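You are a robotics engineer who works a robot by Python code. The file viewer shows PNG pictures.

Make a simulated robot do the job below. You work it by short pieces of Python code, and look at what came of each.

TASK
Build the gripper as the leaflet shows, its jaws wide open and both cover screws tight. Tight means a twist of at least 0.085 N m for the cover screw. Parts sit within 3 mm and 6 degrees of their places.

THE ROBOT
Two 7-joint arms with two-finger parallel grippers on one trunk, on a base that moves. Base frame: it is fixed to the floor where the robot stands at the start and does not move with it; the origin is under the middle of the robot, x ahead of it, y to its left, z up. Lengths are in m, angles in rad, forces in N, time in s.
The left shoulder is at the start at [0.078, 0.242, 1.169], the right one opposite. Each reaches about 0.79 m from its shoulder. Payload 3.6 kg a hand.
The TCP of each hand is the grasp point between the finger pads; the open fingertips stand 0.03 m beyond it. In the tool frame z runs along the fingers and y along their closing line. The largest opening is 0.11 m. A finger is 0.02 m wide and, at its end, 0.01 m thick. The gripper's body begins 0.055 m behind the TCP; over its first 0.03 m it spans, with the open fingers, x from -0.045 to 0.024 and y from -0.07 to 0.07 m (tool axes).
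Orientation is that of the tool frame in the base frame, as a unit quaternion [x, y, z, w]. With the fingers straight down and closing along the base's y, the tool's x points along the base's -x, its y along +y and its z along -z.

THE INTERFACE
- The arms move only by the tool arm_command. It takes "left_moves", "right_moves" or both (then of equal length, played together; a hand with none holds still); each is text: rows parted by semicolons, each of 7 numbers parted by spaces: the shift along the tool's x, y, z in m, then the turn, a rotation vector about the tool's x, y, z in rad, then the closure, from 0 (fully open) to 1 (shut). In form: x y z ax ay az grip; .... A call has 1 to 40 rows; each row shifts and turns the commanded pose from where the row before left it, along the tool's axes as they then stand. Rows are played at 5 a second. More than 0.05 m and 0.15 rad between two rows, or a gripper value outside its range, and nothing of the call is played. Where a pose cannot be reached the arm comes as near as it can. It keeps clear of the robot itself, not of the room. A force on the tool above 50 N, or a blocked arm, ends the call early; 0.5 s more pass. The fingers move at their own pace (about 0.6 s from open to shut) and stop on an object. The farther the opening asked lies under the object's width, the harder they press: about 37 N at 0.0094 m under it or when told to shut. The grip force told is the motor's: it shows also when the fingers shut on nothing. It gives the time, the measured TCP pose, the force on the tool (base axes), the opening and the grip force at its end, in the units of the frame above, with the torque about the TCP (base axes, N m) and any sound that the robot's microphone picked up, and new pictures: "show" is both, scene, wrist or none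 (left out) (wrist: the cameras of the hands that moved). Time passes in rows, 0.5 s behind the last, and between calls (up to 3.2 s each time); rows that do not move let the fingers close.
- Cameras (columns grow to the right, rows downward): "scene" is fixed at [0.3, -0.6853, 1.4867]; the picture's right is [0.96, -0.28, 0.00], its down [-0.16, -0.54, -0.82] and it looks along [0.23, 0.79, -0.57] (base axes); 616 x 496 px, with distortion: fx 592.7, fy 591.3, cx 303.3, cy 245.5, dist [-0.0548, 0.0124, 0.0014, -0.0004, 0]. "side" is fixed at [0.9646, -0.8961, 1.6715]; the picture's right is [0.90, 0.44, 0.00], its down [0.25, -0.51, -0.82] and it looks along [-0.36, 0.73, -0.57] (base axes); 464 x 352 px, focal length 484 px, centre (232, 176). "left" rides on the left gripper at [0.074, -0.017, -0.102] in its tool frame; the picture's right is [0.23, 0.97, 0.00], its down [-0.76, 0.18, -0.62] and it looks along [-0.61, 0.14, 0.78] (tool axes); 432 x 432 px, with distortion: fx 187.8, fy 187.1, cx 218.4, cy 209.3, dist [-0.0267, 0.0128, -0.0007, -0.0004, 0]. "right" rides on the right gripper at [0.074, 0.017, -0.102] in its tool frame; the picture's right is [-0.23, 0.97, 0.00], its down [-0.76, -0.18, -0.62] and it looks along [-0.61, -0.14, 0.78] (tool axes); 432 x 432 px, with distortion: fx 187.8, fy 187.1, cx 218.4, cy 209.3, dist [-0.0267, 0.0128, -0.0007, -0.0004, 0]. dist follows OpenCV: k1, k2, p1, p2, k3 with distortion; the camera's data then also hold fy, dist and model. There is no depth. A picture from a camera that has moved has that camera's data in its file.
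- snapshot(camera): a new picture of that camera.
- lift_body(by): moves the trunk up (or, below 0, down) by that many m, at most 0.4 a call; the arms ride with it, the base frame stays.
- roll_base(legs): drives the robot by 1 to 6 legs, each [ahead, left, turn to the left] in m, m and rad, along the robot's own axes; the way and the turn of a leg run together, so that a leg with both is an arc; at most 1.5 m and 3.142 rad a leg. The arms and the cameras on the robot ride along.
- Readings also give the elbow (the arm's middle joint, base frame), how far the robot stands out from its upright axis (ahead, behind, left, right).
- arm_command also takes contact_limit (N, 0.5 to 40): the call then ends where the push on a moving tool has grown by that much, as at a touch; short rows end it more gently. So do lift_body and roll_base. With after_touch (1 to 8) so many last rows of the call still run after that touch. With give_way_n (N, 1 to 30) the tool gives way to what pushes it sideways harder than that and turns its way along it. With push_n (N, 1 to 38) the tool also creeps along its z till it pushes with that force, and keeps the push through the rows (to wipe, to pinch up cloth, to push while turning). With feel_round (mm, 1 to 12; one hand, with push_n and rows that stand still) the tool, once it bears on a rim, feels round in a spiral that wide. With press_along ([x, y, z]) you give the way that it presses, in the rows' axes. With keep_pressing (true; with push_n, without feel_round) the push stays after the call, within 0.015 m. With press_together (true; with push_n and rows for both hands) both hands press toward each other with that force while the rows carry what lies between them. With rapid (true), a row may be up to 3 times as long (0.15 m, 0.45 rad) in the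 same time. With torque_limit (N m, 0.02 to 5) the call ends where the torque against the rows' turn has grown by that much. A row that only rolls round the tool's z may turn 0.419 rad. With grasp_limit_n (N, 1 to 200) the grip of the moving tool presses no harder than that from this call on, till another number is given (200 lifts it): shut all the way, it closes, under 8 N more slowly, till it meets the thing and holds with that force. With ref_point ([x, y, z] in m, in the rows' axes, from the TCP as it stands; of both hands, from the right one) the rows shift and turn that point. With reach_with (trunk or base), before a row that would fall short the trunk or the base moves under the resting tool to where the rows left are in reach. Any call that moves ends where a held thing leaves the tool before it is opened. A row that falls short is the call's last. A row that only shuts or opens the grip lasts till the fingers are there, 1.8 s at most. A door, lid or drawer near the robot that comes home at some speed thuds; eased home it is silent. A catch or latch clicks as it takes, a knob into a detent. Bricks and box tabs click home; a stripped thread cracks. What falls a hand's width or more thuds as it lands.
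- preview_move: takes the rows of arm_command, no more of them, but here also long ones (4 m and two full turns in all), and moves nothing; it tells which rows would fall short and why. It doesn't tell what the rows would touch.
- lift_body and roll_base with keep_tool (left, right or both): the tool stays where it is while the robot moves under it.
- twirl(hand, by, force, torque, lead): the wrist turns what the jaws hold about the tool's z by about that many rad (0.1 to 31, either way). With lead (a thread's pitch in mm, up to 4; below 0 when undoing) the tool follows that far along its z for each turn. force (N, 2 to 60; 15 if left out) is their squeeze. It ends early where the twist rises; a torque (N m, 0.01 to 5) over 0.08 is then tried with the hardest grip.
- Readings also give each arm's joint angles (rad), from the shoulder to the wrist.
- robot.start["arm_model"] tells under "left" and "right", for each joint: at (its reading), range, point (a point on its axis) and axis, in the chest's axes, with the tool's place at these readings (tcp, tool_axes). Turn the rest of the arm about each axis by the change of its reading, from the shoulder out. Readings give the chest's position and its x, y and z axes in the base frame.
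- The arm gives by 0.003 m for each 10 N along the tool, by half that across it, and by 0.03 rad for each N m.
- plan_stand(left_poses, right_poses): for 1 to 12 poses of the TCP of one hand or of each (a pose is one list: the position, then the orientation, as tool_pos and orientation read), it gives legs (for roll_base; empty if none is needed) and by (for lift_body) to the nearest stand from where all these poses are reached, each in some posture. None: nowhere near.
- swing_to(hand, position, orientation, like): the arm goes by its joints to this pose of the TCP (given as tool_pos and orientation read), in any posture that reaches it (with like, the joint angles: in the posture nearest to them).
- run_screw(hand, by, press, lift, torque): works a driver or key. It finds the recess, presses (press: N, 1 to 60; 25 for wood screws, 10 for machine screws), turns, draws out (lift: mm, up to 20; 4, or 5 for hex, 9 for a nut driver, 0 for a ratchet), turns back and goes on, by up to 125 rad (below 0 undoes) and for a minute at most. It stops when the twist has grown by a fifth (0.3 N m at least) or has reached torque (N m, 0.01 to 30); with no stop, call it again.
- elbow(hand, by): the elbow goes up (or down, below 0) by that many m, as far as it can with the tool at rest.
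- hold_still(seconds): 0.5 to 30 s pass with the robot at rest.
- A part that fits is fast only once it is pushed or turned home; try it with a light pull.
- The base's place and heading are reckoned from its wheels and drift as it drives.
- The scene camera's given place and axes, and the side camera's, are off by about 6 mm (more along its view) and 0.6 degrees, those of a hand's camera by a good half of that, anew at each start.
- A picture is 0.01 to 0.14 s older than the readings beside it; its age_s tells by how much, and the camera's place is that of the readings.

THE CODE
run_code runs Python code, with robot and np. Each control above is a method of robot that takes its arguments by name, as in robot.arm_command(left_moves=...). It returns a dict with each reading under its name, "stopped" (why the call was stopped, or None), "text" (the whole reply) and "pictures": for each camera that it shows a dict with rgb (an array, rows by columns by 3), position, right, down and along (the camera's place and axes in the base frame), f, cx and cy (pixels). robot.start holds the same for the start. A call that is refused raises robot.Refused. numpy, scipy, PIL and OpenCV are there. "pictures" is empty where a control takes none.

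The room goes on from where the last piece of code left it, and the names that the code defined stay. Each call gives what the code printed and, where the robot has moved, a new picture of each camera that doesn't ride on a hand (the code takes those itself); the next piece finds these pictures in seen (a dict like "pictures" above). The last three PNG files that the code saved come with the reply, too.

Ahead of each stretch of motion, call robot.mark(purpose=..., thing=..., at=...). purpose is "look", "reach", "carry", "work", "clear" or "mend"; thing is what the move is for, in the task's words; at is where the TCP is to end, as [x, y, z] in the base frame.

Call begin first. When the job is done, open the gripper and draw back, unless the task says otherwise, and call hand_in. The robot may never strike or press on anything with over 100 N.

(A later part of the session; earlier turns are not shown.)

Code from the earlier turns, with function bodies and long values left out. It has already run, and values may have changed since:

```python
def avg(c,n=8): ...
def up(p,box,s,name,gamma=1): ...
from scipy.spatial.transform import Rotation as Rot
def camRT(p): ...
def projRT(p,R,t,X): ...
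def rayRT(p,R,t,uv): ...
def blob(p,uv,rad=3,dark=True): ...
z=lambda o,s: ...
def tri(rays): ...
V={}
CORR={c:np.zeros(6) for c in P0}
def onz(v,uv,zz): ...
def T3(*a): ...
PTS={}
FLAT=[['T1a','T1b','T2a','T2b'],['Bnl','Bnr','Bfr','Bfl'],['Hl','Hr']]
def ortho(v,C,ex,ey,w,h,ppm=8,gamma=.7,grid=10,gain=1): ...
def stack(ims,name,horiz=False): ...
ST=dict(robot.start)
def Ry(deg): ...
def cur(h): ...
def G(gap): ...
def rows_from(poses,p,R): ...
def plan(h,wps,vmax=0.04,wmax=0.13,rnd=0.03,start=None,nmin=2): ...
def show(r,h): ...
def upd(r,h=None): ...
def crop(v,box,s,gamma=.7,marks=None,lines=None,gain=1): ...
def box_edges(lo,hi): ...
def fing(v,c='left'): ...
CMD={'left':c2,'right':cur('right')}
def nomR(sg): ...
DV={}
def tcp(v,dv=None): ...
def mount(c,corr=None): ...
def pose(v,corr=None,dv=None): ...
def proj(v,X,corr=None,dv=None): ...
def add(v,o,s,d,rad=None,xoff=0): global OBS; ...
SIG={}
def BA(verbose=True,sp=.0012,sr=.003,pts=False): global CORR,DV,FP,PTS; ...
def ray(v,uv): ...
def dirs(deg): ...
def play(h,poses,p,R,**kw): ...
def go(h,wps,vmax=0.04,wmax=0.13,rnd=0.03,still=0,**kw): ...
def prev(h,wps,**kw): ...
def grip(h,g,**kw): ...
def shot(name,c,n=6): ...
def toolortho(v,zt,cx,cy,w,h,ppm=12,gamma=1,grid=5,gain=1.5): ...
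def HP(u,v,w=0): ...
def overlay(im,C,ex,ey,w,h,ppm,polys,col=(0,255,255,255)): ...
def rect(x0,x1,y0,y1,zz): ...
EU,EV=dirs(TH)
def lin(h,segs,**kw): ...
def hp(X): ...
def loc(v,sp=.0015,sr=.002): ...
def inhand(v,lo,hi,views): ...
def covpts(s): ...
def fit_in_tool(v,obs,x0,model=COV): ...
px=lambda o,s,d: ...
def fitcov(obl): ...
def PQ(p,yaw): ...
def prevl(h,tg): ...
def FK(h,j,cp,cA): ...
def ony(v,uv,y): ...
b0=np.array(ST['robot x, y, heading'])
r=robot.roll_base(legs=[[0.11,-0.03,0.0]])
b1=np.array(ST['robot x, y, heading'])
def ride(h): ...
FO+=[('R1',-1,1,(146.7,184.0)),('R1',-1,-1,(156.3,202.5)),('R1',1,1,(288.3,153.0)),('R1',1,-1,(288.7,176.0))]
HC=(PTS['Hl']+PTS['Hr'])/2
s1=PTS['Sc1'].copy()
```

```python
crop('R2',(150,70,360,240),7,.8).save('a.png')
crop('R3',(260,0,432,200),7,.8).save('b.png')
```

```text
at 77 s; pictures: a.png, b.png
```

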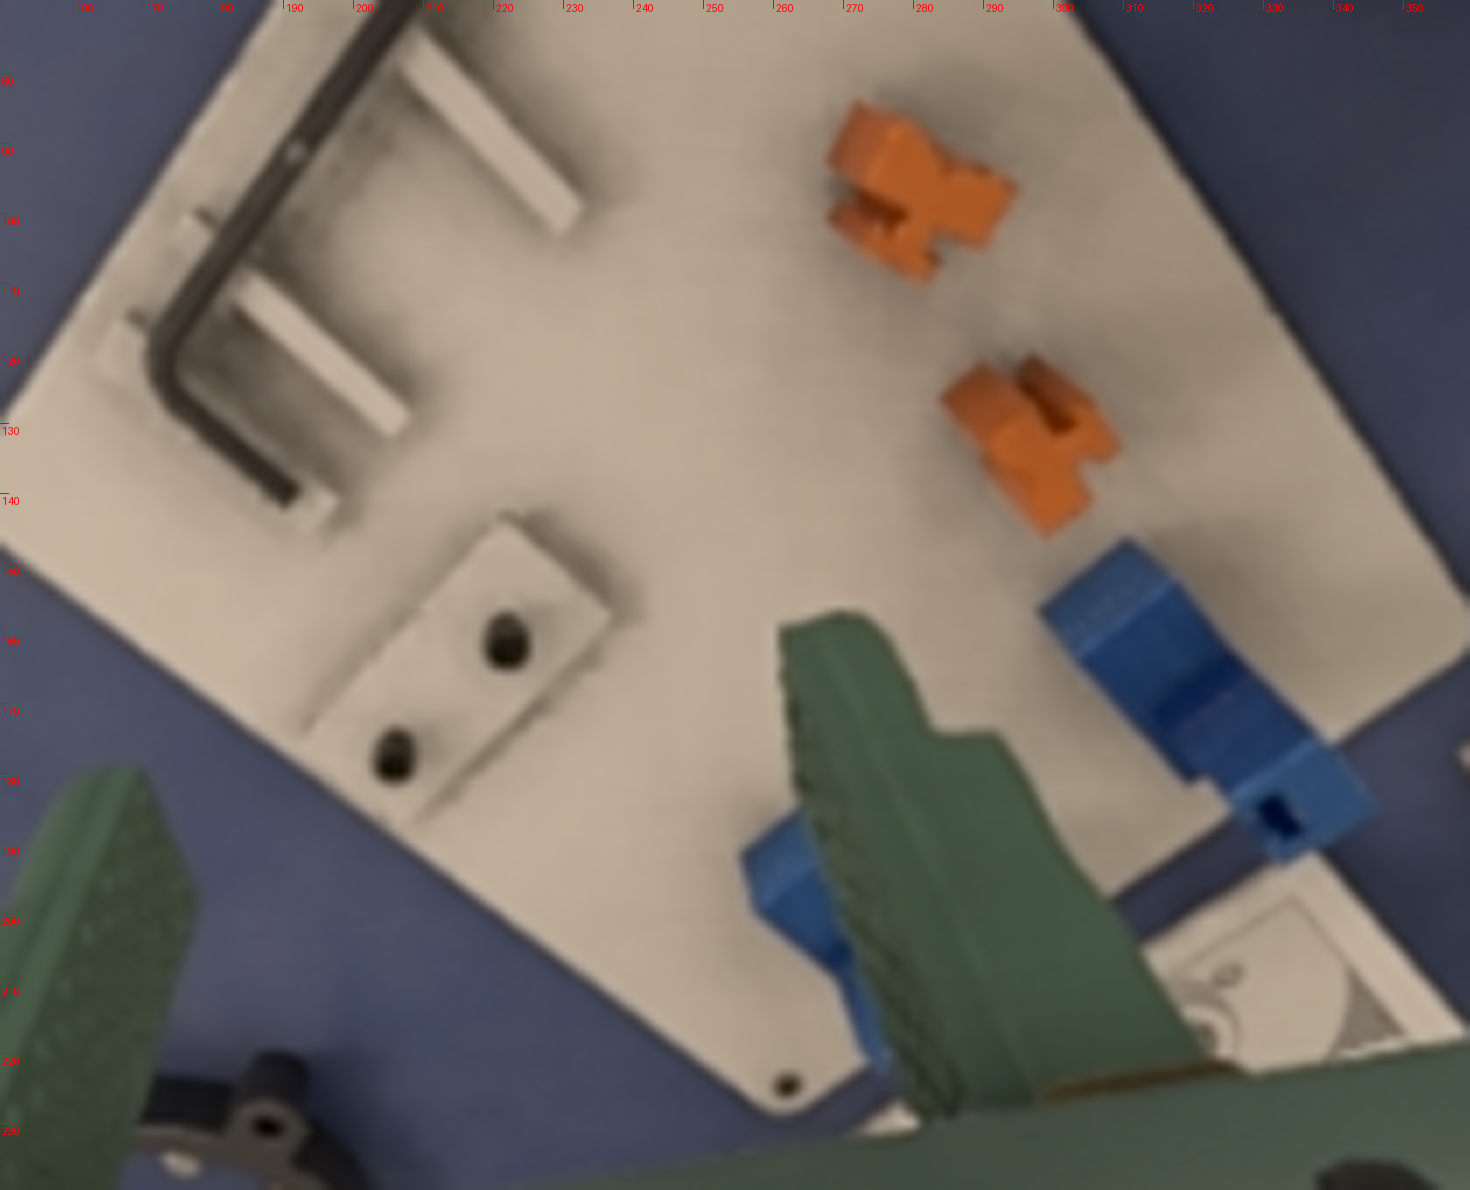

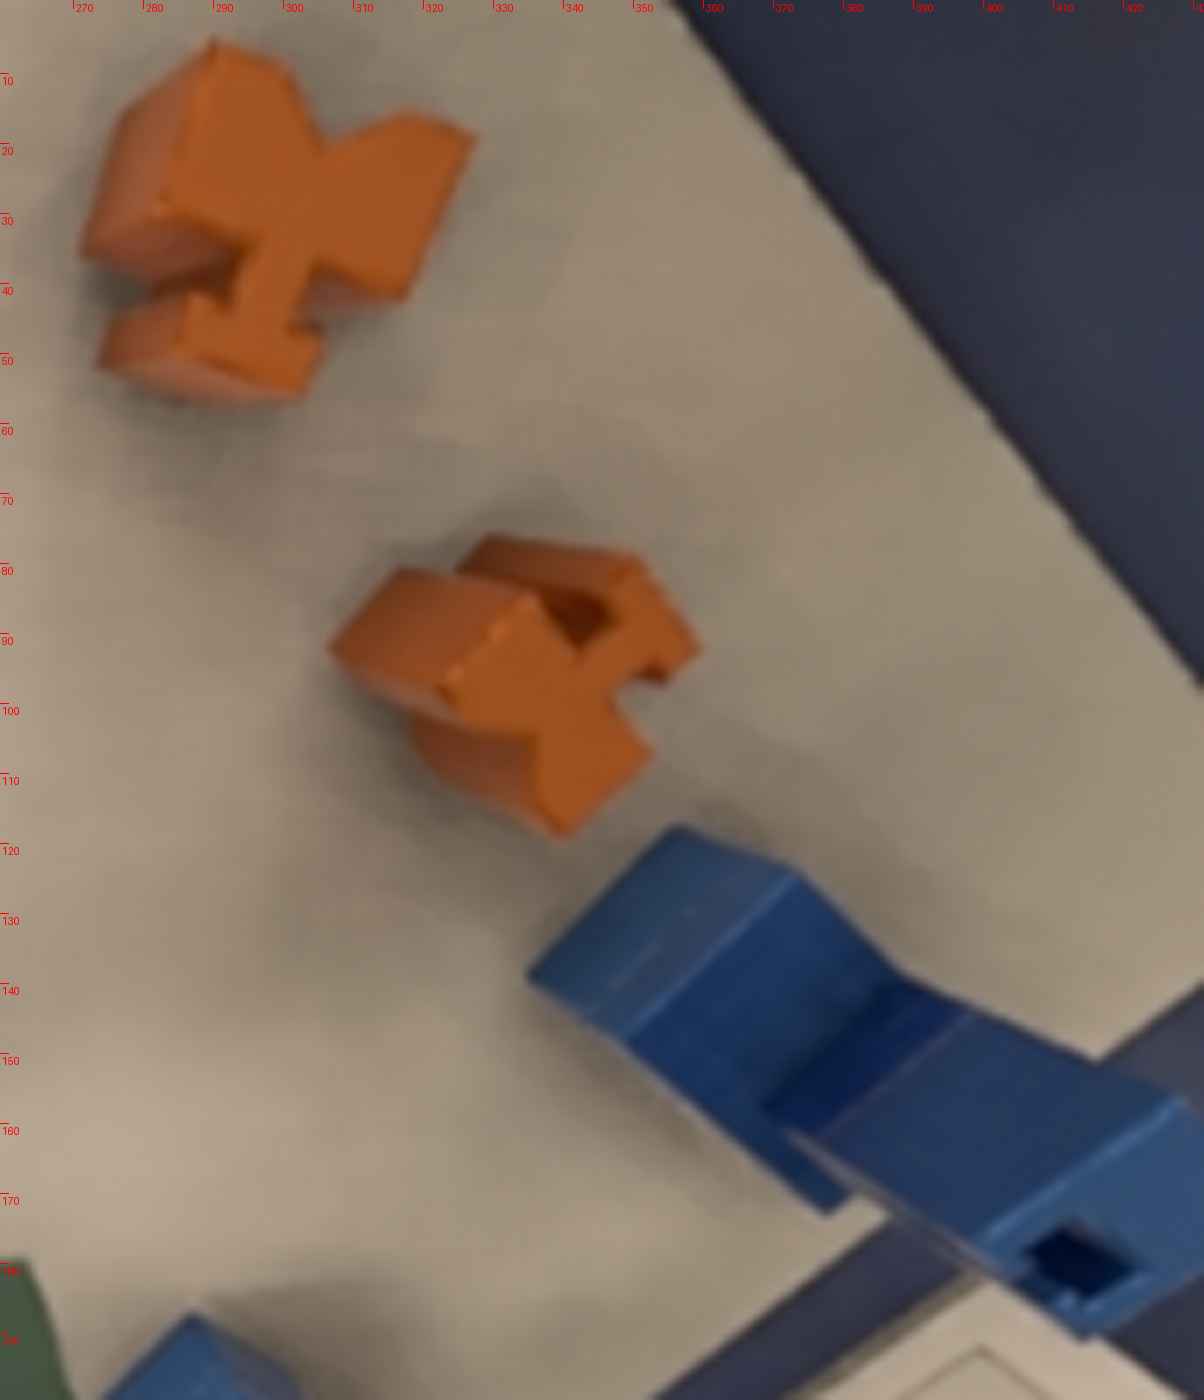

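```python
add('R2',(150,70),7,{'Sc1':(507,648),'Sc2':(394,763),'T2b':(787,1085),'Kd':(295,150),'J1a':(1036,609),'J1b':(1128,537),'J2a':(740,857),'P1a':(1020,187),'P1b':(984,249),'P2a':(1046,541),'P2b':(1096,499),'P2c':(1122,451),'Rl1':(585,206),'Rl2':(412,415),'Bk':(613,616)})
add('R2',(0,0),3,{'T2a':(733,22),'Bfr':(1074,134)},6)
add('R3',(260,0),7,{'J1a':(524,976),'J1b':(679,822),'P1a':(480,135),'P1b':(408,299),'P2a':(565,840),'P2b':(656,755),'P2c':(704,649)})
add('R3',(160,130),10,{'Sc1':(557,383),'Bk':(783,272)})
add('R3',(0,0),3,{'Kd':(423,179),'Rl1':(640,183),'Rl2':(556,358),'J2a':(823,604)})
add('sc23',(380,300),9,{'J1a':(687,510),'J1b':(595,433),'J2a':(1056,832),'J2b':(952,743)})
add('sc23',(350,380),9,{'Kd':(303,294)})
add('R3',(260,0),7,{'J2b':(192,1311)})
FO+=[('R3',-1,1,(190.0,174.3)),('R3',1,1,(237.8,163.2)),('R2',-1,1,(169.2,178.5)),('R2',-1,-1,(178.2,198.3)),('R2',1,1,(260.6,159.0))]
FLAT+= [['P1a','P1b','P2a','P2b','P2c'],['J1a','J1b','J2a','J2b']]
for n in['J1a','J1b','J2a','J2b','Kd','Rl1','Rl2','Bk','P1a','P1b','P2a','P2b','P2c']: PTS.pop(n,None)
SIG['R2']=1.5
BA(True); HC=(PTS['Hl']+PTS['Hr'])/2
print([(n,PTS[n].round(4).tolist()) for n in['Sc1','Sc2','Bk','J1a','P1a','T2a']])
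p,R=tcp('R3'); print(R.inv().apply(PTS['Sc1']-p)*1000)
```

```text
scene [ 3.   1.3  2.7 -0.2  1.7  9.5] [2.1 2.2 2.3 2.1 2.1 2.1]
side [-3.9  2.  -0.8 -3.8 -1.8 11.7] [3.7 3.5 3.8 2.6 2.8 3.5]
left [ 2.3  1.2  3.2 -1.6  0.8 -4.2] [0.4 0.4 0.9 2.  1.9 1.9]
right [-2.   2.3  0.5  3.8 -0.1  4.7] [0.5 0.5 0.9 2.7 2.9 2.1]
FP [0.0096 0.0297 0.0011]
L1 fit [-1.1  1.2  0.4  0.6  0.6  1.9] read [-0.1  0.3  0.1] [0.8 1.8 3.5] cam [-2.   0.3 -1.3] [1.2 0.6 4. ]
L11 fit [ 0.8  0.9 -1.2 -0.1  0.5  3.7] read [ 0.4  0.7 -0.9] [ 0.7 -5.6  3.6] cam [-0.8  0.3 -0.5] [ 0.4 -7.4  3.4]
L12 fit [-0.1 -0.6  0.9  0.7  0.7  4.1] read [-0.6 -0.2  1. ] [-1.2 -1.6  4.8] cam [-0.7 -0.9  1.4] [-2.8 -3.5  5. ]
L13 fit [ 0.4  0.9  1.1 -0.4  0.9  6.7] read [-0.4  1.4  2.4] [-3.7 -4.8  3.6] cam [-0.9  0.6  0.8] [-0.7 -4.8  3.8]
L14 fit [-0.7  1.7 -0.4 -0.4  0.6  0.3] read [-0.6  0.5  0.2] [ 0.   0.  -1.2] cam [-0.9  0.6 -0.2] [ 2.7 -0.9 -0.9]
L16 fit [-0.4  0.8 -0.   1.3 -0.5 -1.5] read [0.  1.  1.4] [ 0.   0.  -0.9] cam [-1.3 -1.1  0.4] [ 0.3 -0.8 -2.7]
L18 fit [ 0.2 -1.  -0.2 -0.2  0.9 -1.5] read [ 0.4 -1.9  1.5] [ 1.9  2.5 -2.2] cam [ 0.6 -3.1  0.2] [0.4 2.9 0.5]
L2 fit [ 0.3 -0.4 -0.5  1.8 -0.7 -2.6] read [ 1.8 -0.8  1. ] [ 2.4  0.6 -0.8] cam [ 1.3 -2.9  0.6] [ 2.7  2.2 -3.4]
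L20 fit [-1.2  0.4 -0.6 -0.   0.6  2.4] read [-0.6  0.4  0.5] [-0.4  2.8  4.8] cam [-1.3  1.  -0.5] [-1.3  0.4  0.9]
L21 fit [-0.3  0.5 -0.7 -0.   0.1  0.4] read [ 0.2 -0.   0.9] [ 0.9  4.4 -1.7] cam [-0.2 -1.3  0.4] [ 0.3  4.2 -1.8]
L22 fit [-0.1  0.5  0.2  0.8 -0.7 -3. ] read [-1.1  0.3  0.8] [ 3.2 -2.4 -1.7] cam [-1.1  0.8  1.5] [-0.4 -1.3 -3. ]
L3 fit [ 0.4 -0.4  0.4 -0.2 -0.4 -0.1] read [-0.1 -0.3  2. ] [ 0.  -0.  -0.1] cam [-0.1 -1.6 -0.6] [-0.8 -4.1 -0.5]
L4 fit [ 0.2 -0.8  0.9  0.  -0.4 -0.8] read [ 0.  -0.8  1.5] [-0.3  2.8 -1.6] cam [ 0.2 -1.7  1.5] [-3.2  1.9 -1.8]
L5 fit [-0.7 -2.5  0.6 -4.8 -2.7 -1.3] read [-1.8 -2.7  1.8] [-2.4 -3.2 -0.4] cam [ 0.1 -3.6  1. ] [-3.6 -4.2 -0.4]
L6 fit [ 0.2 -1.6 -0.4 -0.5 -0.1 -0.8] read [ 0.6 -1.1  1.7] [-2.8 -0.4  1.2] cam [ 0.1 -1.8  1.6] [-3.8 -1.1  0.3]
L7 fit [-0.3 -0.3 -0.9 -0.5  0.1 -0.3] read [-0.4 -0.4  1. ] [-0.8 -4.4 -0.4] cam [-1.2 -1.1  0.8] [-4.3 -4.6 -0.4]
L8 fit [-0.2  2.   2.5  0.3 -0.8 -1.3] read [-0.4  1.9  4.9] [0.  0.  1.1] cam [1.  0.3 3. ] [ 1.8 -0.1 -0.6]
L9 fit [ 0.9 -2.3 -0.2 -0.1 -0.3 -0.4] read [ 1.4 -3.   0.4] [ 0.5 -4.  -1.5] cam [ 2.1 -2.7 -0.1] [ 1.1 -4.4 -0.5]
R1 fit [ 0.5  0.9 -0.1 -0.9 -1.9 -0.2] read [-0.6  0.1 -1. ] [ 0.  0. -1.] cam [ 0.4  0.1 -0.2] [-1.5 -3.9 -2.5]
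R2 fit [-1.7 -0.3  0.7 -3.1  1.6  1.8] read [-2.3 -0.2  0.8] [-2.   0.3 -0.6] cam [-1.5 -1.2  1.3] [-4.1 -0.3 -0.4]
R3 fit [ 1.  -0.1 -1.  -0.5  0.5 -0.5] read [ 0.5 -0.1 -0.3] [-2.4 -1.4 -2.2] cam [ 1.7 -0.9 -0.7] [-4.8 -1.6 -1. ]
left0 fit [-0.1  0.4  0.9 -0.3  0.3 -0.2] read [0. 0. 0.] [0. 0. 0.] cam [ 0.4 -2.1 -0.9] [ 1.1 -0.7  1.6]
right0 fit [ 0.8  0.1  0.  -0.5 -0.4  0.6] read [0. 0. 0.] [0. 0. 0.] cam [ 0.5 -0.3 -1.7] [ 0.8 -3.6  0. ]
rms 0.23456500861918522
   side0 Bfr [0.2528 0.6609]
   L1 S2b [ 1.1677 -0.0643]
   L8 S1a [-0.9592  0.1458]
   L8 S2c [-0.076   1.4109]
   L9 S1c [-0.0492  1.4394]
   left0 fing-1-1 [0.2152 1.2783]
   left0 fing11 [-0.083   0.6423]
   L1 fing11 [ 0.7281 -0.3321]
   L3 fing-11 [0.0629 0.7859]
   L3 fing11 [0.0765 1.111 ]
   L3 fing1-1 [0.1685 1.4878]
   R3 fing11 [0.0162 0.7141]
[('Sc1', [0.629, -0.2489, 0.8852]), ('Sc2', [0.6376, -0.2815, 0.8852]), ('Bk', [0.637, -0.2295, 0.8788]), ('J1a', [0.6881, -0.1585, 0.8659]), ('P1a', [0.6049, -0.1415, 0.8938]), ('T2a', [0.5156, -0.1514, 0.8663])]
[ 1.4673 -0.8552 48.7705]
at 77 s; pictures: none, as the robot has not moved
```

```python
CMD['right']=(CMD['right'][0]+[.0007,0,-.0006],CMD['right'][1])
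s1=PTS['Sc1'].copy(); gS=s1+[0,0,.0253]
lin('right',[(gS+[0,0,.008],None,3,G(.022)),(gS,None,4,G(.018))]); shot('R4','right')
crop('R4',(160,130,280,230),10,.7).save('a.png')
shot('sd24','side',3); crop('sd24',(205,255,260,305),16,.8).save('b.png')
stack([toolortho('R4',.0253,0,0,40,40,16,.7,5,1.2)],'c.png')
```

```text
right t 79.3 pos [0.6293, -0.2499, 0.9117] yaw -30.13 zax [-0.001  -0.0039 -1.    ] F [-0.7, -0.3, 0.5] T [0.02, -0.01, -0.01] gap 0.0189 gf 0.1 stopped: None
    ["right joints allow a turn about the tool's z of: [5.585, -0.873]"]
   read-cmd [ 0.3 -1.   1.2]
at 79 s; pictures: scene, side, a.png, b.png, c.png
```

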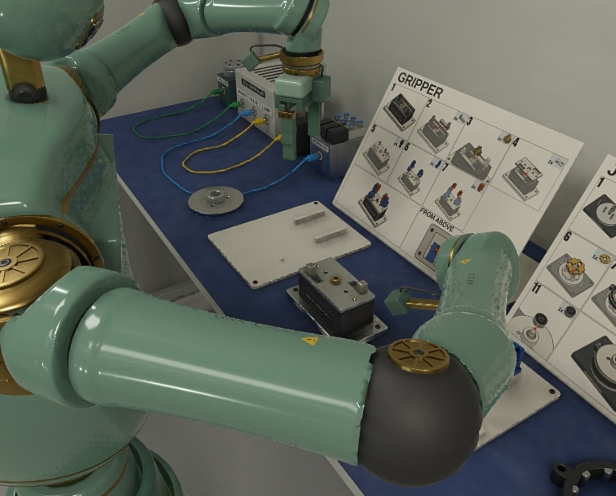

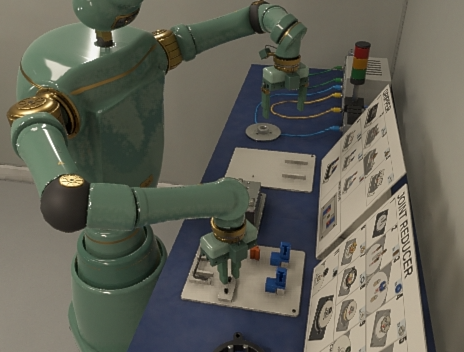

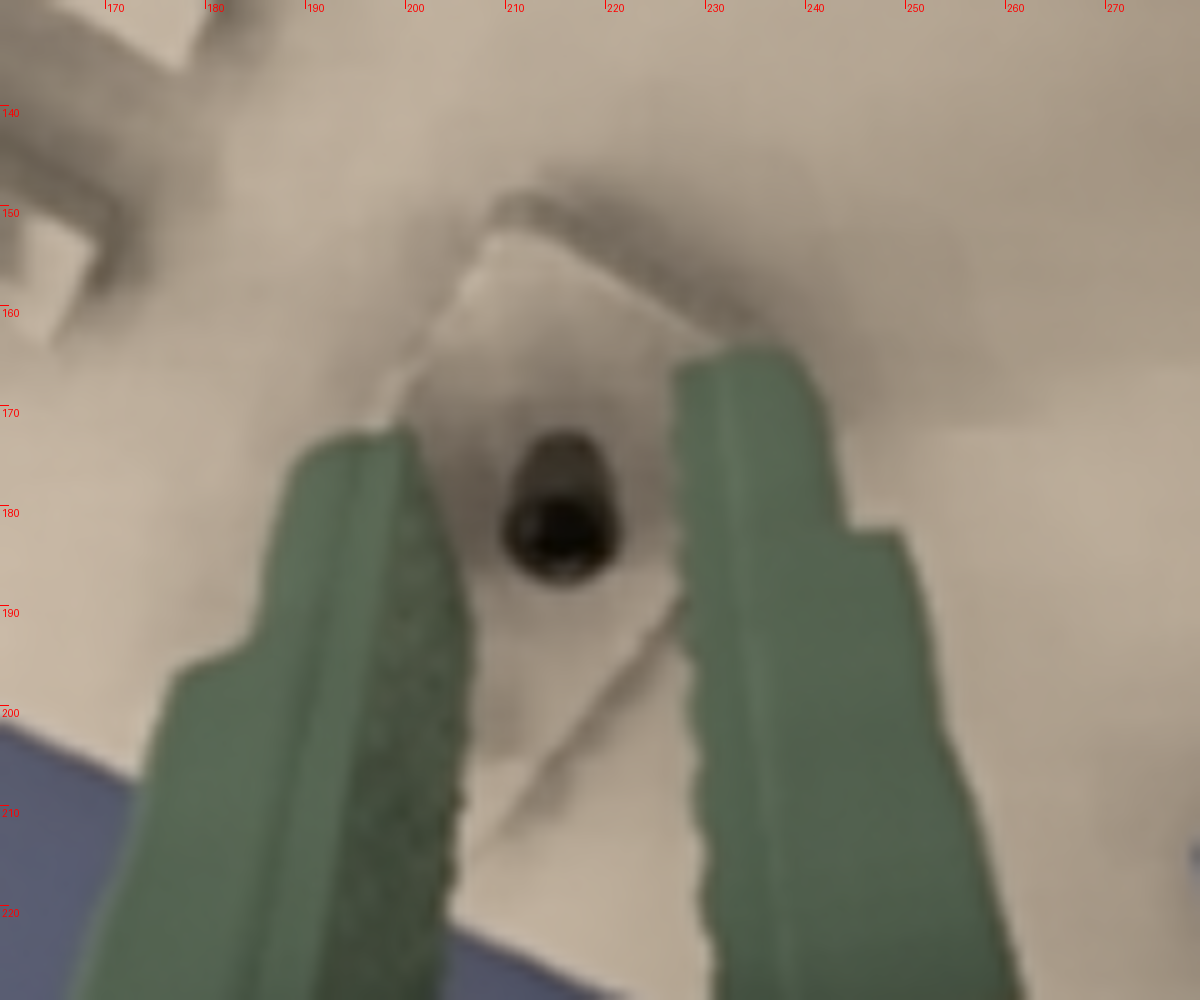

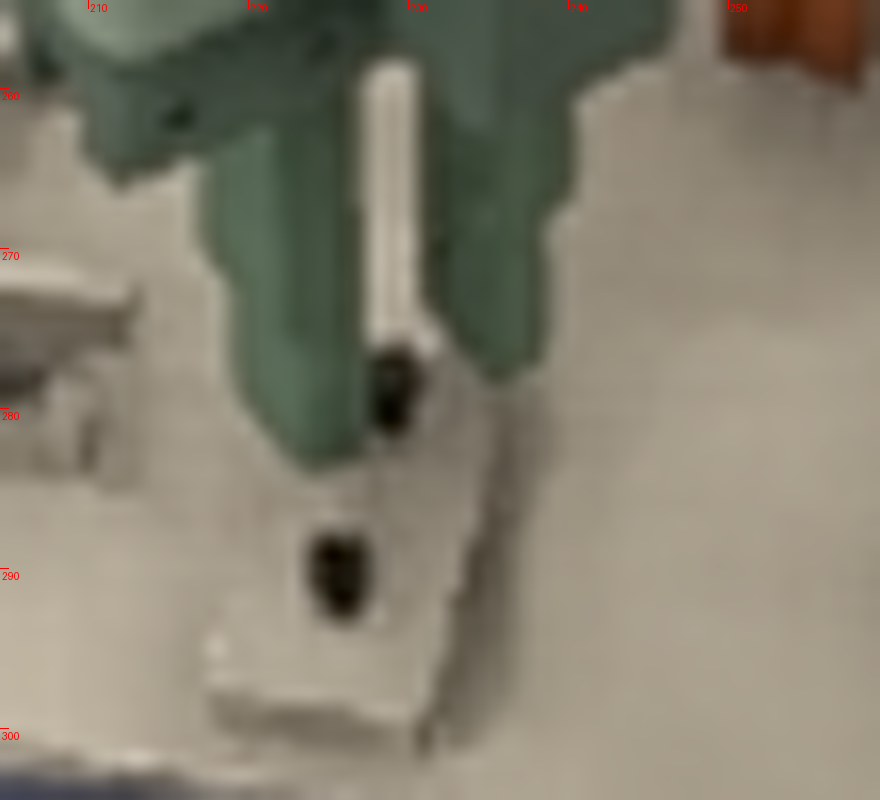

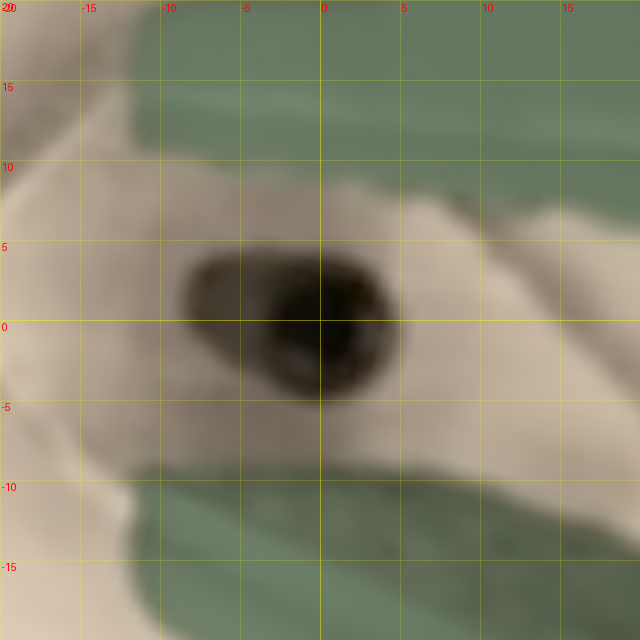

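```python
add('R4',(160,130),10,{'Sc1':(563,534)})
grip('right',1.0,grasp_limit_n=25); shot('R5','right')
robot.mark(purpose='carry',thing='first cover screw',at=HP(-28,0,44).tolist())
p,R=CMD['right']
lin('right',[(p+[0,0,.004],None,2),(p+[0,0,.025],None,3)],contact_limit=8); shot('R6','right')
stack([crop('R5',(185,150,250,210),10,.7),crop('R6',(185,150,250,210),10,.7)],'a.png',True)
shot('sd25','side',3); crop('sd25',(205,250,260,300),16,.8).save('b.png')
```

```text
right t 80.4 pos [0.6292, -0.2498, 0.9114] yaw -30.13 zax [ 0.0035  0.0053 -1.    ] F [0.3, -1.2, 0.7] T [-0.04, -0.01, -0.01] gap 0.0089 gf 23.7 stopped: None
    ["right joints allow a turn about the tool's z of: [5.585, -0.873]"]
   read-cmd [ 0.2 -0.9  0.9]
right t 82.2 pos [0.6291, -0.2491, 0.9354] yaw -30.13 zax [ 0.0016  0.0058 -1.    ] F [0.1, 0.4, 0.8] T [0.02, 0.02, 0.0] gap 0.0089 gf 23.2 stopped: None
    ["right joints allow a turn about the tool's z of: [5.585, -0.873]"]
   read-cmd [ 0.1 -0.2 -0.1]
at 82 s; pictures: scene, side, a.png, b.png
```

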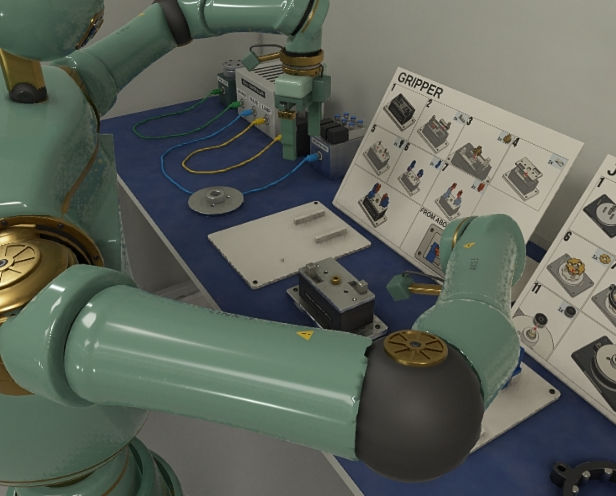

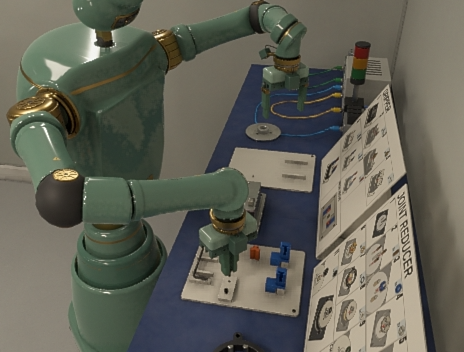

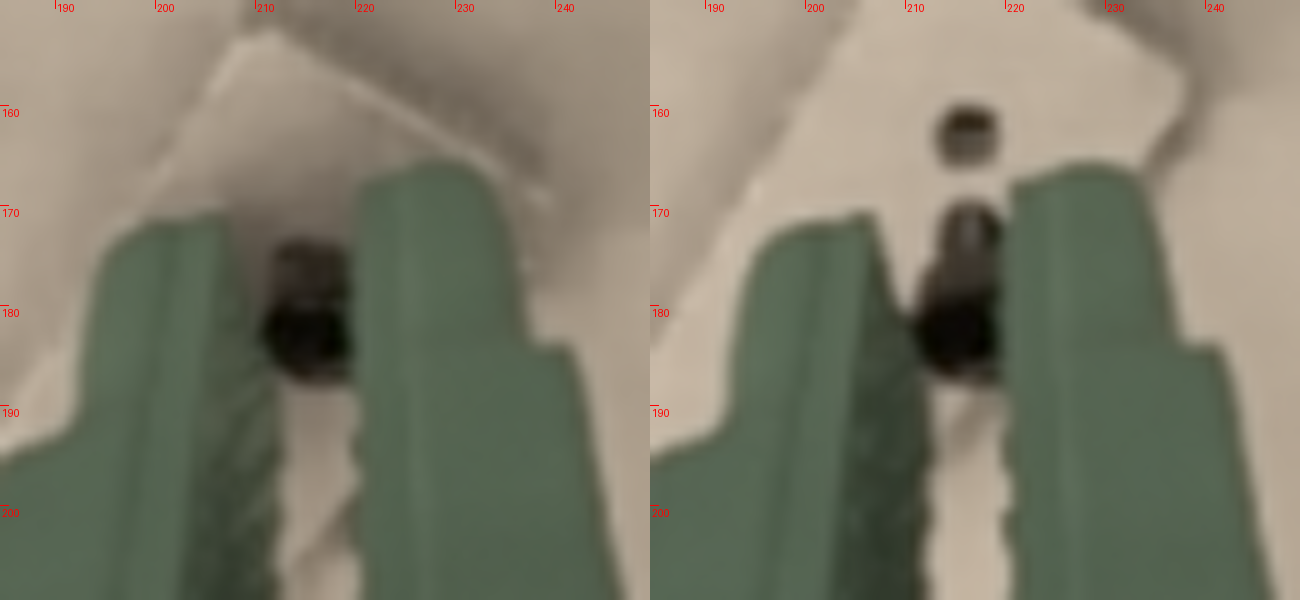

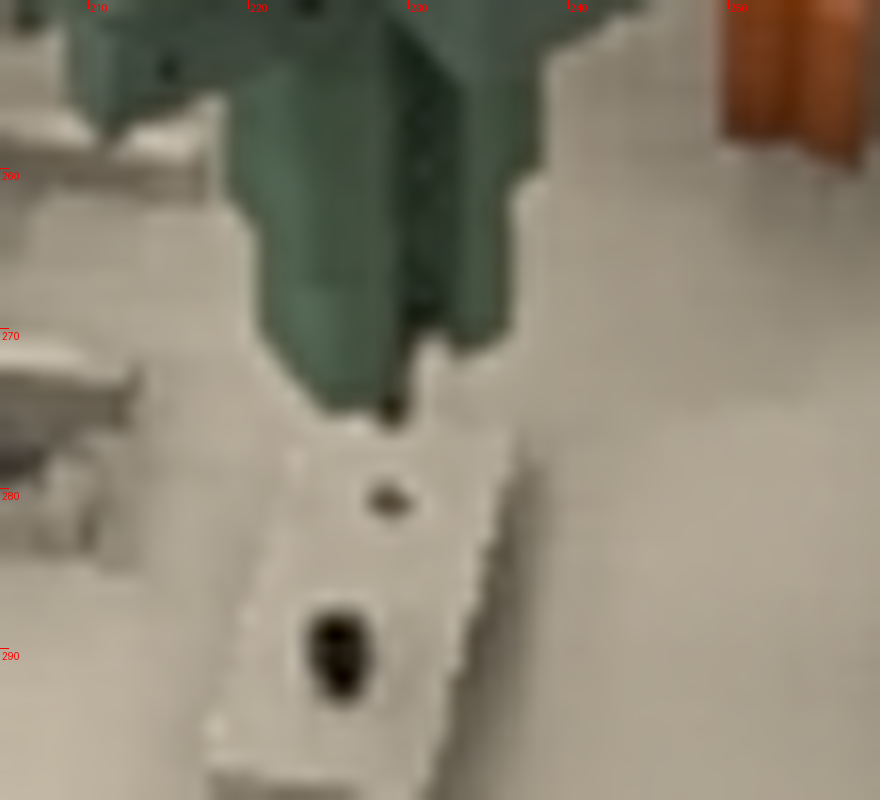

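```python
def tray_(v,uv):
    R,t=mount(V[v]['cam']); return t,rayRT(V[v],R,t,uv)[0]
t,d=tray_('R6',(216.4,169.6))
for xx in(.002,.0025,.003): print(xx,(t+d*(xx-t[0])/d[0])*1000)
p,R=CMD['right']
go('right',[(np.r_[p[:2],HC[2]+.078],Ry(-25),1),(HP(-28,0,78),Ry(20),1),(HP(-28,0,62),Ry(20),1)],vmax=.035,rnd=.025)
lin('right',[(HP(-28,0,54),None,5)]); shot('R7','right')
crop('R7',(100,90,330,250),6,.7).save('a.png')
shot('sd26','side',3); crop('sd26',(210,160,290,240),11,.6).save('b.png')
```

```text
0.002 [ 2.      0.3687 43.5719]
0.0025 [ 2.5     0.5041 42.536 ]
0.003 [ 3.      0.6395 41.5001]
right t 85.2 pos [0.5467, 0.0185, 0.9779] yaw 20.04 zax [-0.0027  0.0036 -1.    ] F [0.9, 1.0, 0.1] T [0.0, -0.02, 0.01] gap 0.0089 gf 23.2 stopped: None
    ["right joints allow a turn about the tool's z of: [5.934, -0.524]"]
   read-cmd [-0.9 -1.9  0.7]
right t 87.2 pos [0.5471, 0.0197, 0.9701] yaw 20.04 zax [-0.0027  0.0036 -1.    ] F [1.1, 0.0, -0.5] T [0.0, 0.0, 0.0] gap 0.0089 gf 23.6 stopped: None
    ["right joints allow a turn about the tool's z of: [5.934, -0.524]"]
   read-cmd [-0.5 -0.7  0.9]
at 87 s; pictures: scene, side, a.png, b.png
```

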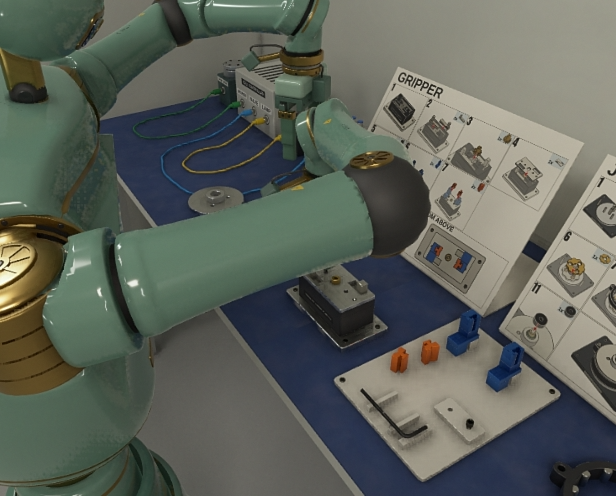

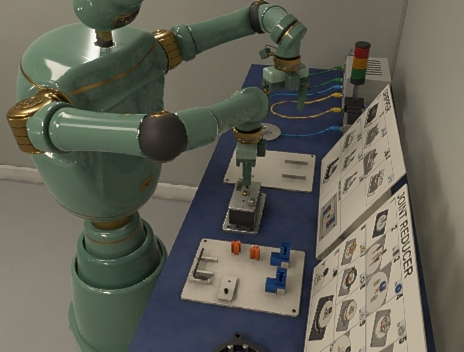

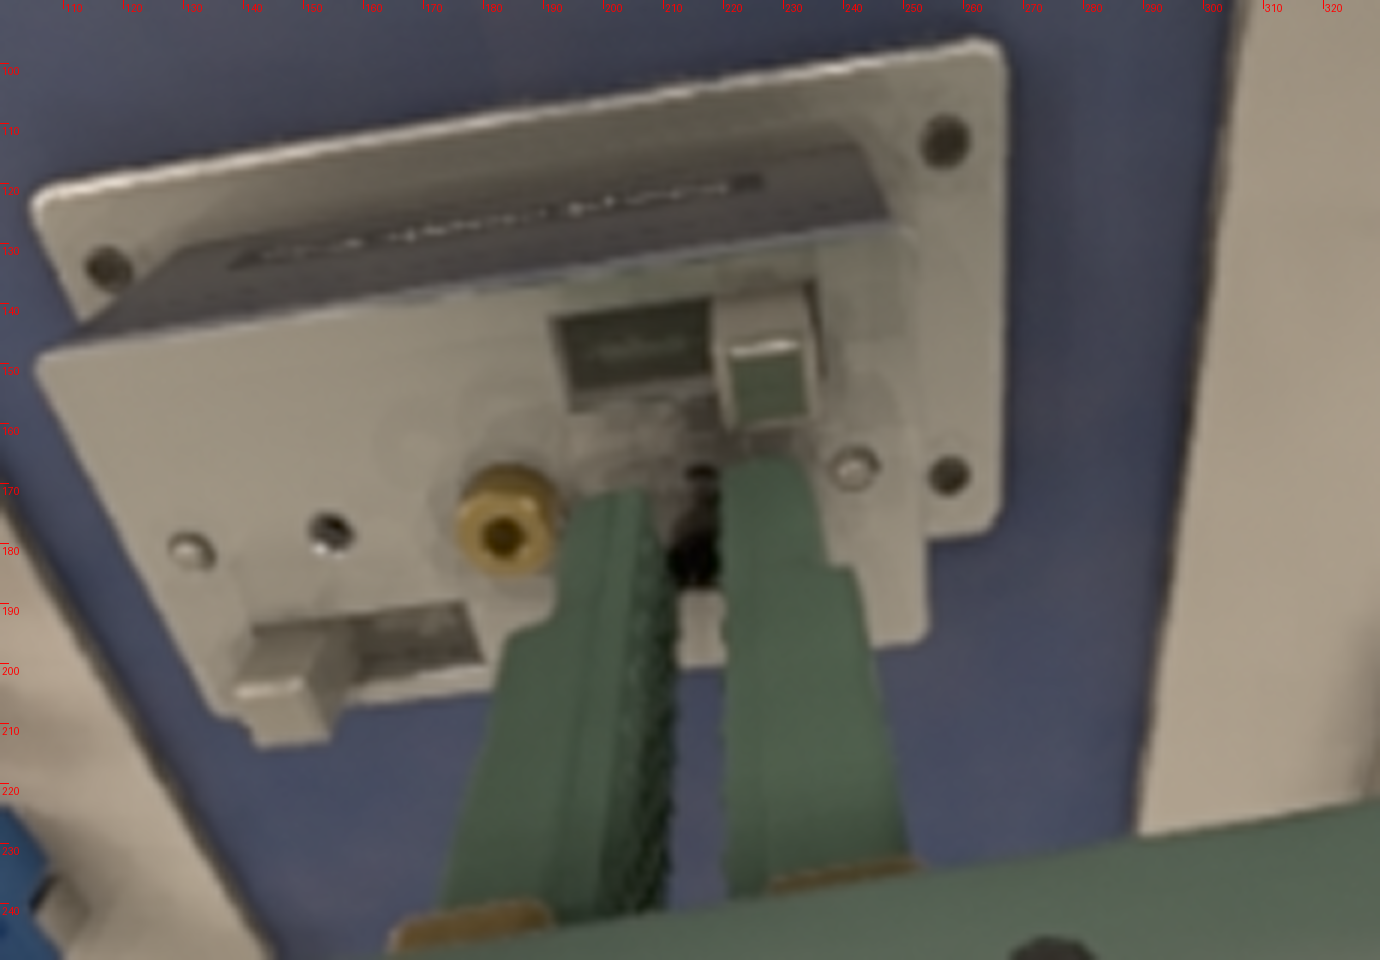

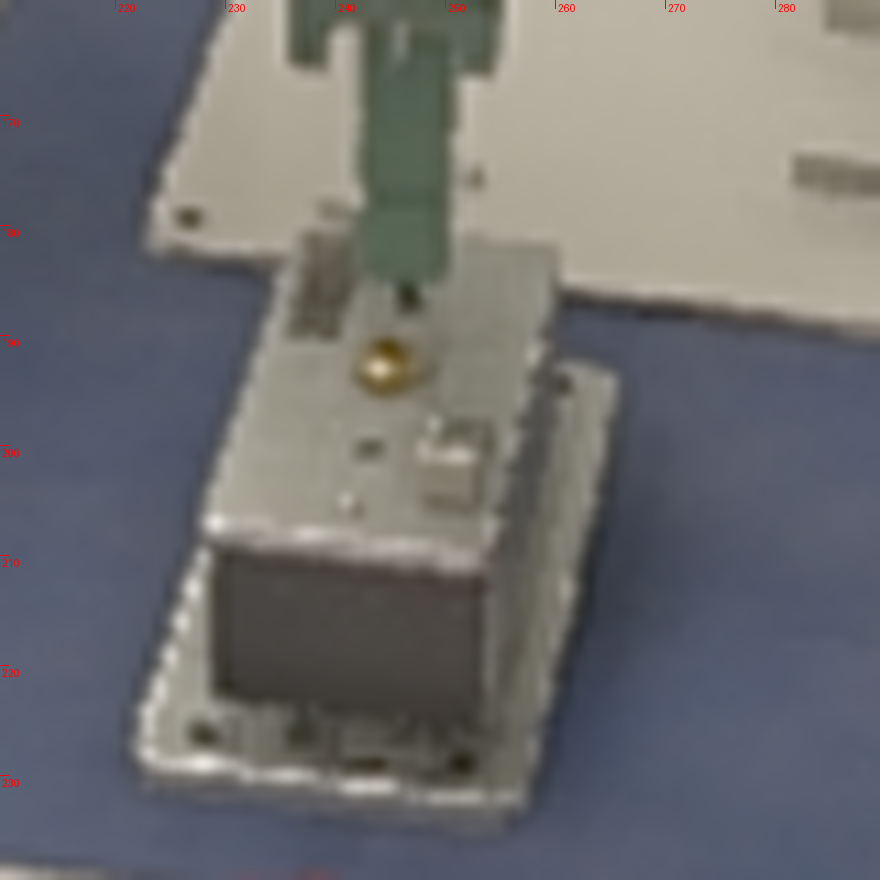

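```python
add('R7',(100,90),6,{'Bnr':(109,269),'Bnl':(945,142),'Bfl':(950,476)},5)
add('R7',(100,90),6,{'D4':(332,534),'Hub':(506,537),'D1':(855,467),'D5':(192,552)})
add('R1',(265,70),10,{'D1':(920,460),'D5':(340,733)})
add('L22',(100,60),5,{'D1':(670,312),'D5':(518,872)})
FO+=[('R7',-1,1,(206.7,170.6)),('R7',1,1,(220.2,167.5))]
FLAT[3]=['D1','D2','D4','D5']; print(FLAT)
BA(False); HC=(PTS['Hl']+PTS['Hr'])/2
print(HC,CORR['right']*1000,[(n,hp(PTS[n]).round(1).tolist()) for n in['D1','D2','D4','D5','Hub']])
loc('R7'); print(hp(CMD['right'][0]))
ortho('R7',HP(0,0,6),EU,EV,130,70,11,.7,5).save('a.png')
```

```text
[['T1a', 'T1b', 'T2a', 'T2b'], ['Bnl', 'Bnr', 'Bfr', 'Bfl'], ['Hl', 'Hr', 'K1', 'K2', 'K3', 'K4', 'K5', 'K6'], ['D1', 'D2', 'D4', 'D5'], ['Sc1', 'Sc2'], ['P1a', 'P1b', 'P2a', 'P2b', 'P2c'], ['J1a', 'J1b', 'J2a', 'J2b']]
[ 0.5549 -0.0068  0.9151] [-2.1046  2.1885  0.6378  3.2211  0.0844  4.4206] [('D1', [-50.6, 0.6, 6.4]), ('D2', [-28.9, 0.4, 6.5]), ('D4', [27.5, 0.1, 6.5]), ('D5', [49.7, -0.1, 6.5]), ('Hub', [-0.0, 0.4, 13.7])]
R7 dv [-0.5   0.36 -0.31  0.29  0.23  0.56] res [[-0.0, 0.0], [-0.1, 0.1], [0.2, -0.1], [0.1, 0.1], [-0.3, -0.2], [0.0, 0.1], [0.1, -0.0]] tcp(h) [-28.59  -0.43  53.79]
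[-28.1147  -0.0359  54.0951]
at 87 s; pictures: a.png
```

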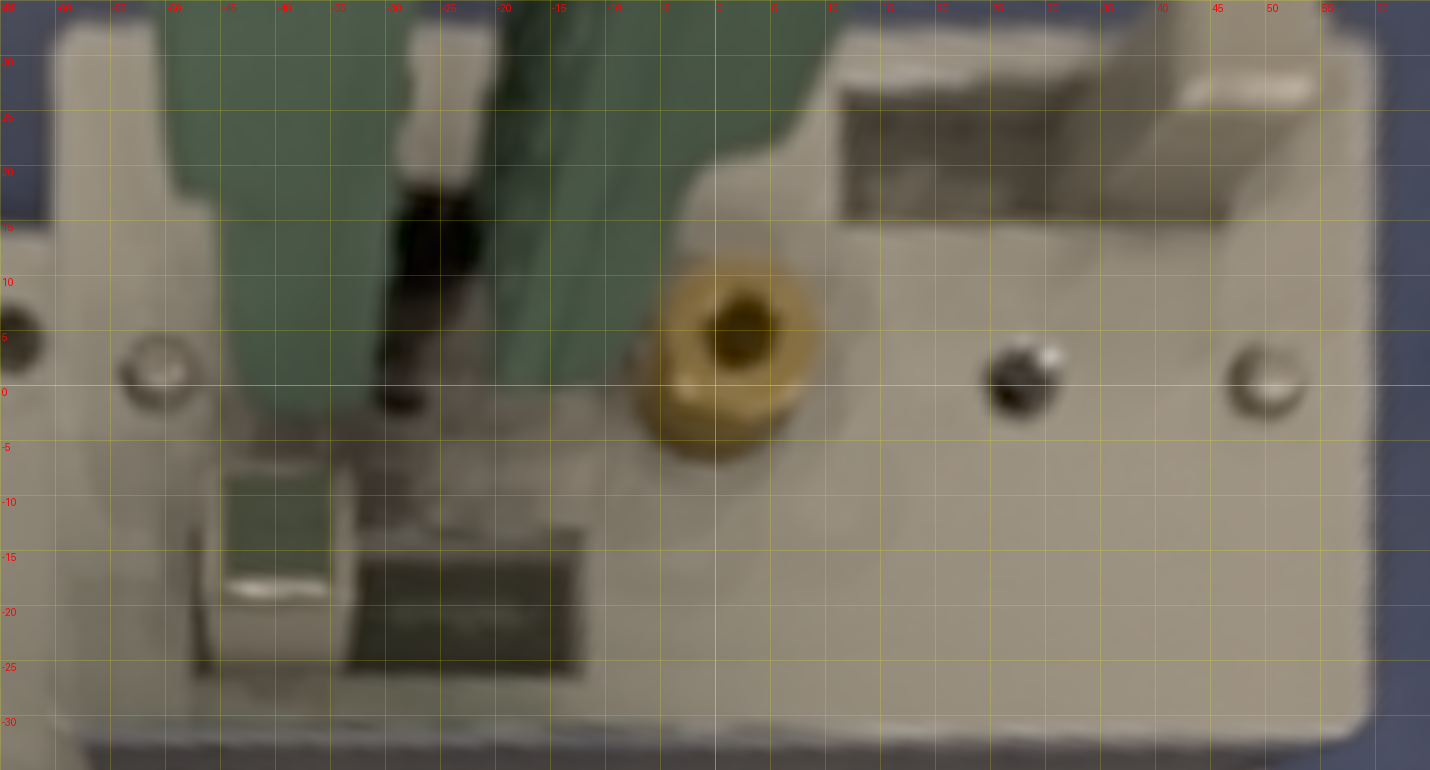

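```python
CMD['right']=(CMD['right'][0]+[-.0004,.0003,-.0002],CMD['right'][1])
p,R=CMD['right']; q=HP(-28.4,.3,52)
r=lin('right',[(q,None,2),(HP(-28.4,.3,38),None,16)],contact_limit=4)
print(hp(cur('right')[0]))
shot('R8','right'); crop('R8',(150,120,290,220),9,.6).save('a.png')
shot('sd27','side',3); crop('sd27',(210,160,290,240),11,.6).save('b.png')
```

```text
right t 91.0 pos [0.5476, 0.0193, 0.9575] yaw 20.04 zax [-0.0003  0.002  -1.    ] F [1.7, -2.1, 2.6] T [-0.08, -0.03, 0.0] gap 0.0087 gf 23.2 stopped: stopped in row 16 (right hand): the force on the tool changed by as much as was asked; the commanded pose now lies on the row's line, as far along as the tool got
    ["right joints allow a turn about the tool's z of: [5.934, -0.524]", "stopped in row 16 (right hand): the force on the tool changed by as much as was asked; the commanded pose now lies on the row's line, as far along as the tool got"]
   read-cmd [-0.2 -1.4  4.4]
[-27.0635  -0.2899  42.3672]
at 91 s; pictures: scene, side, a.png, b.png
```

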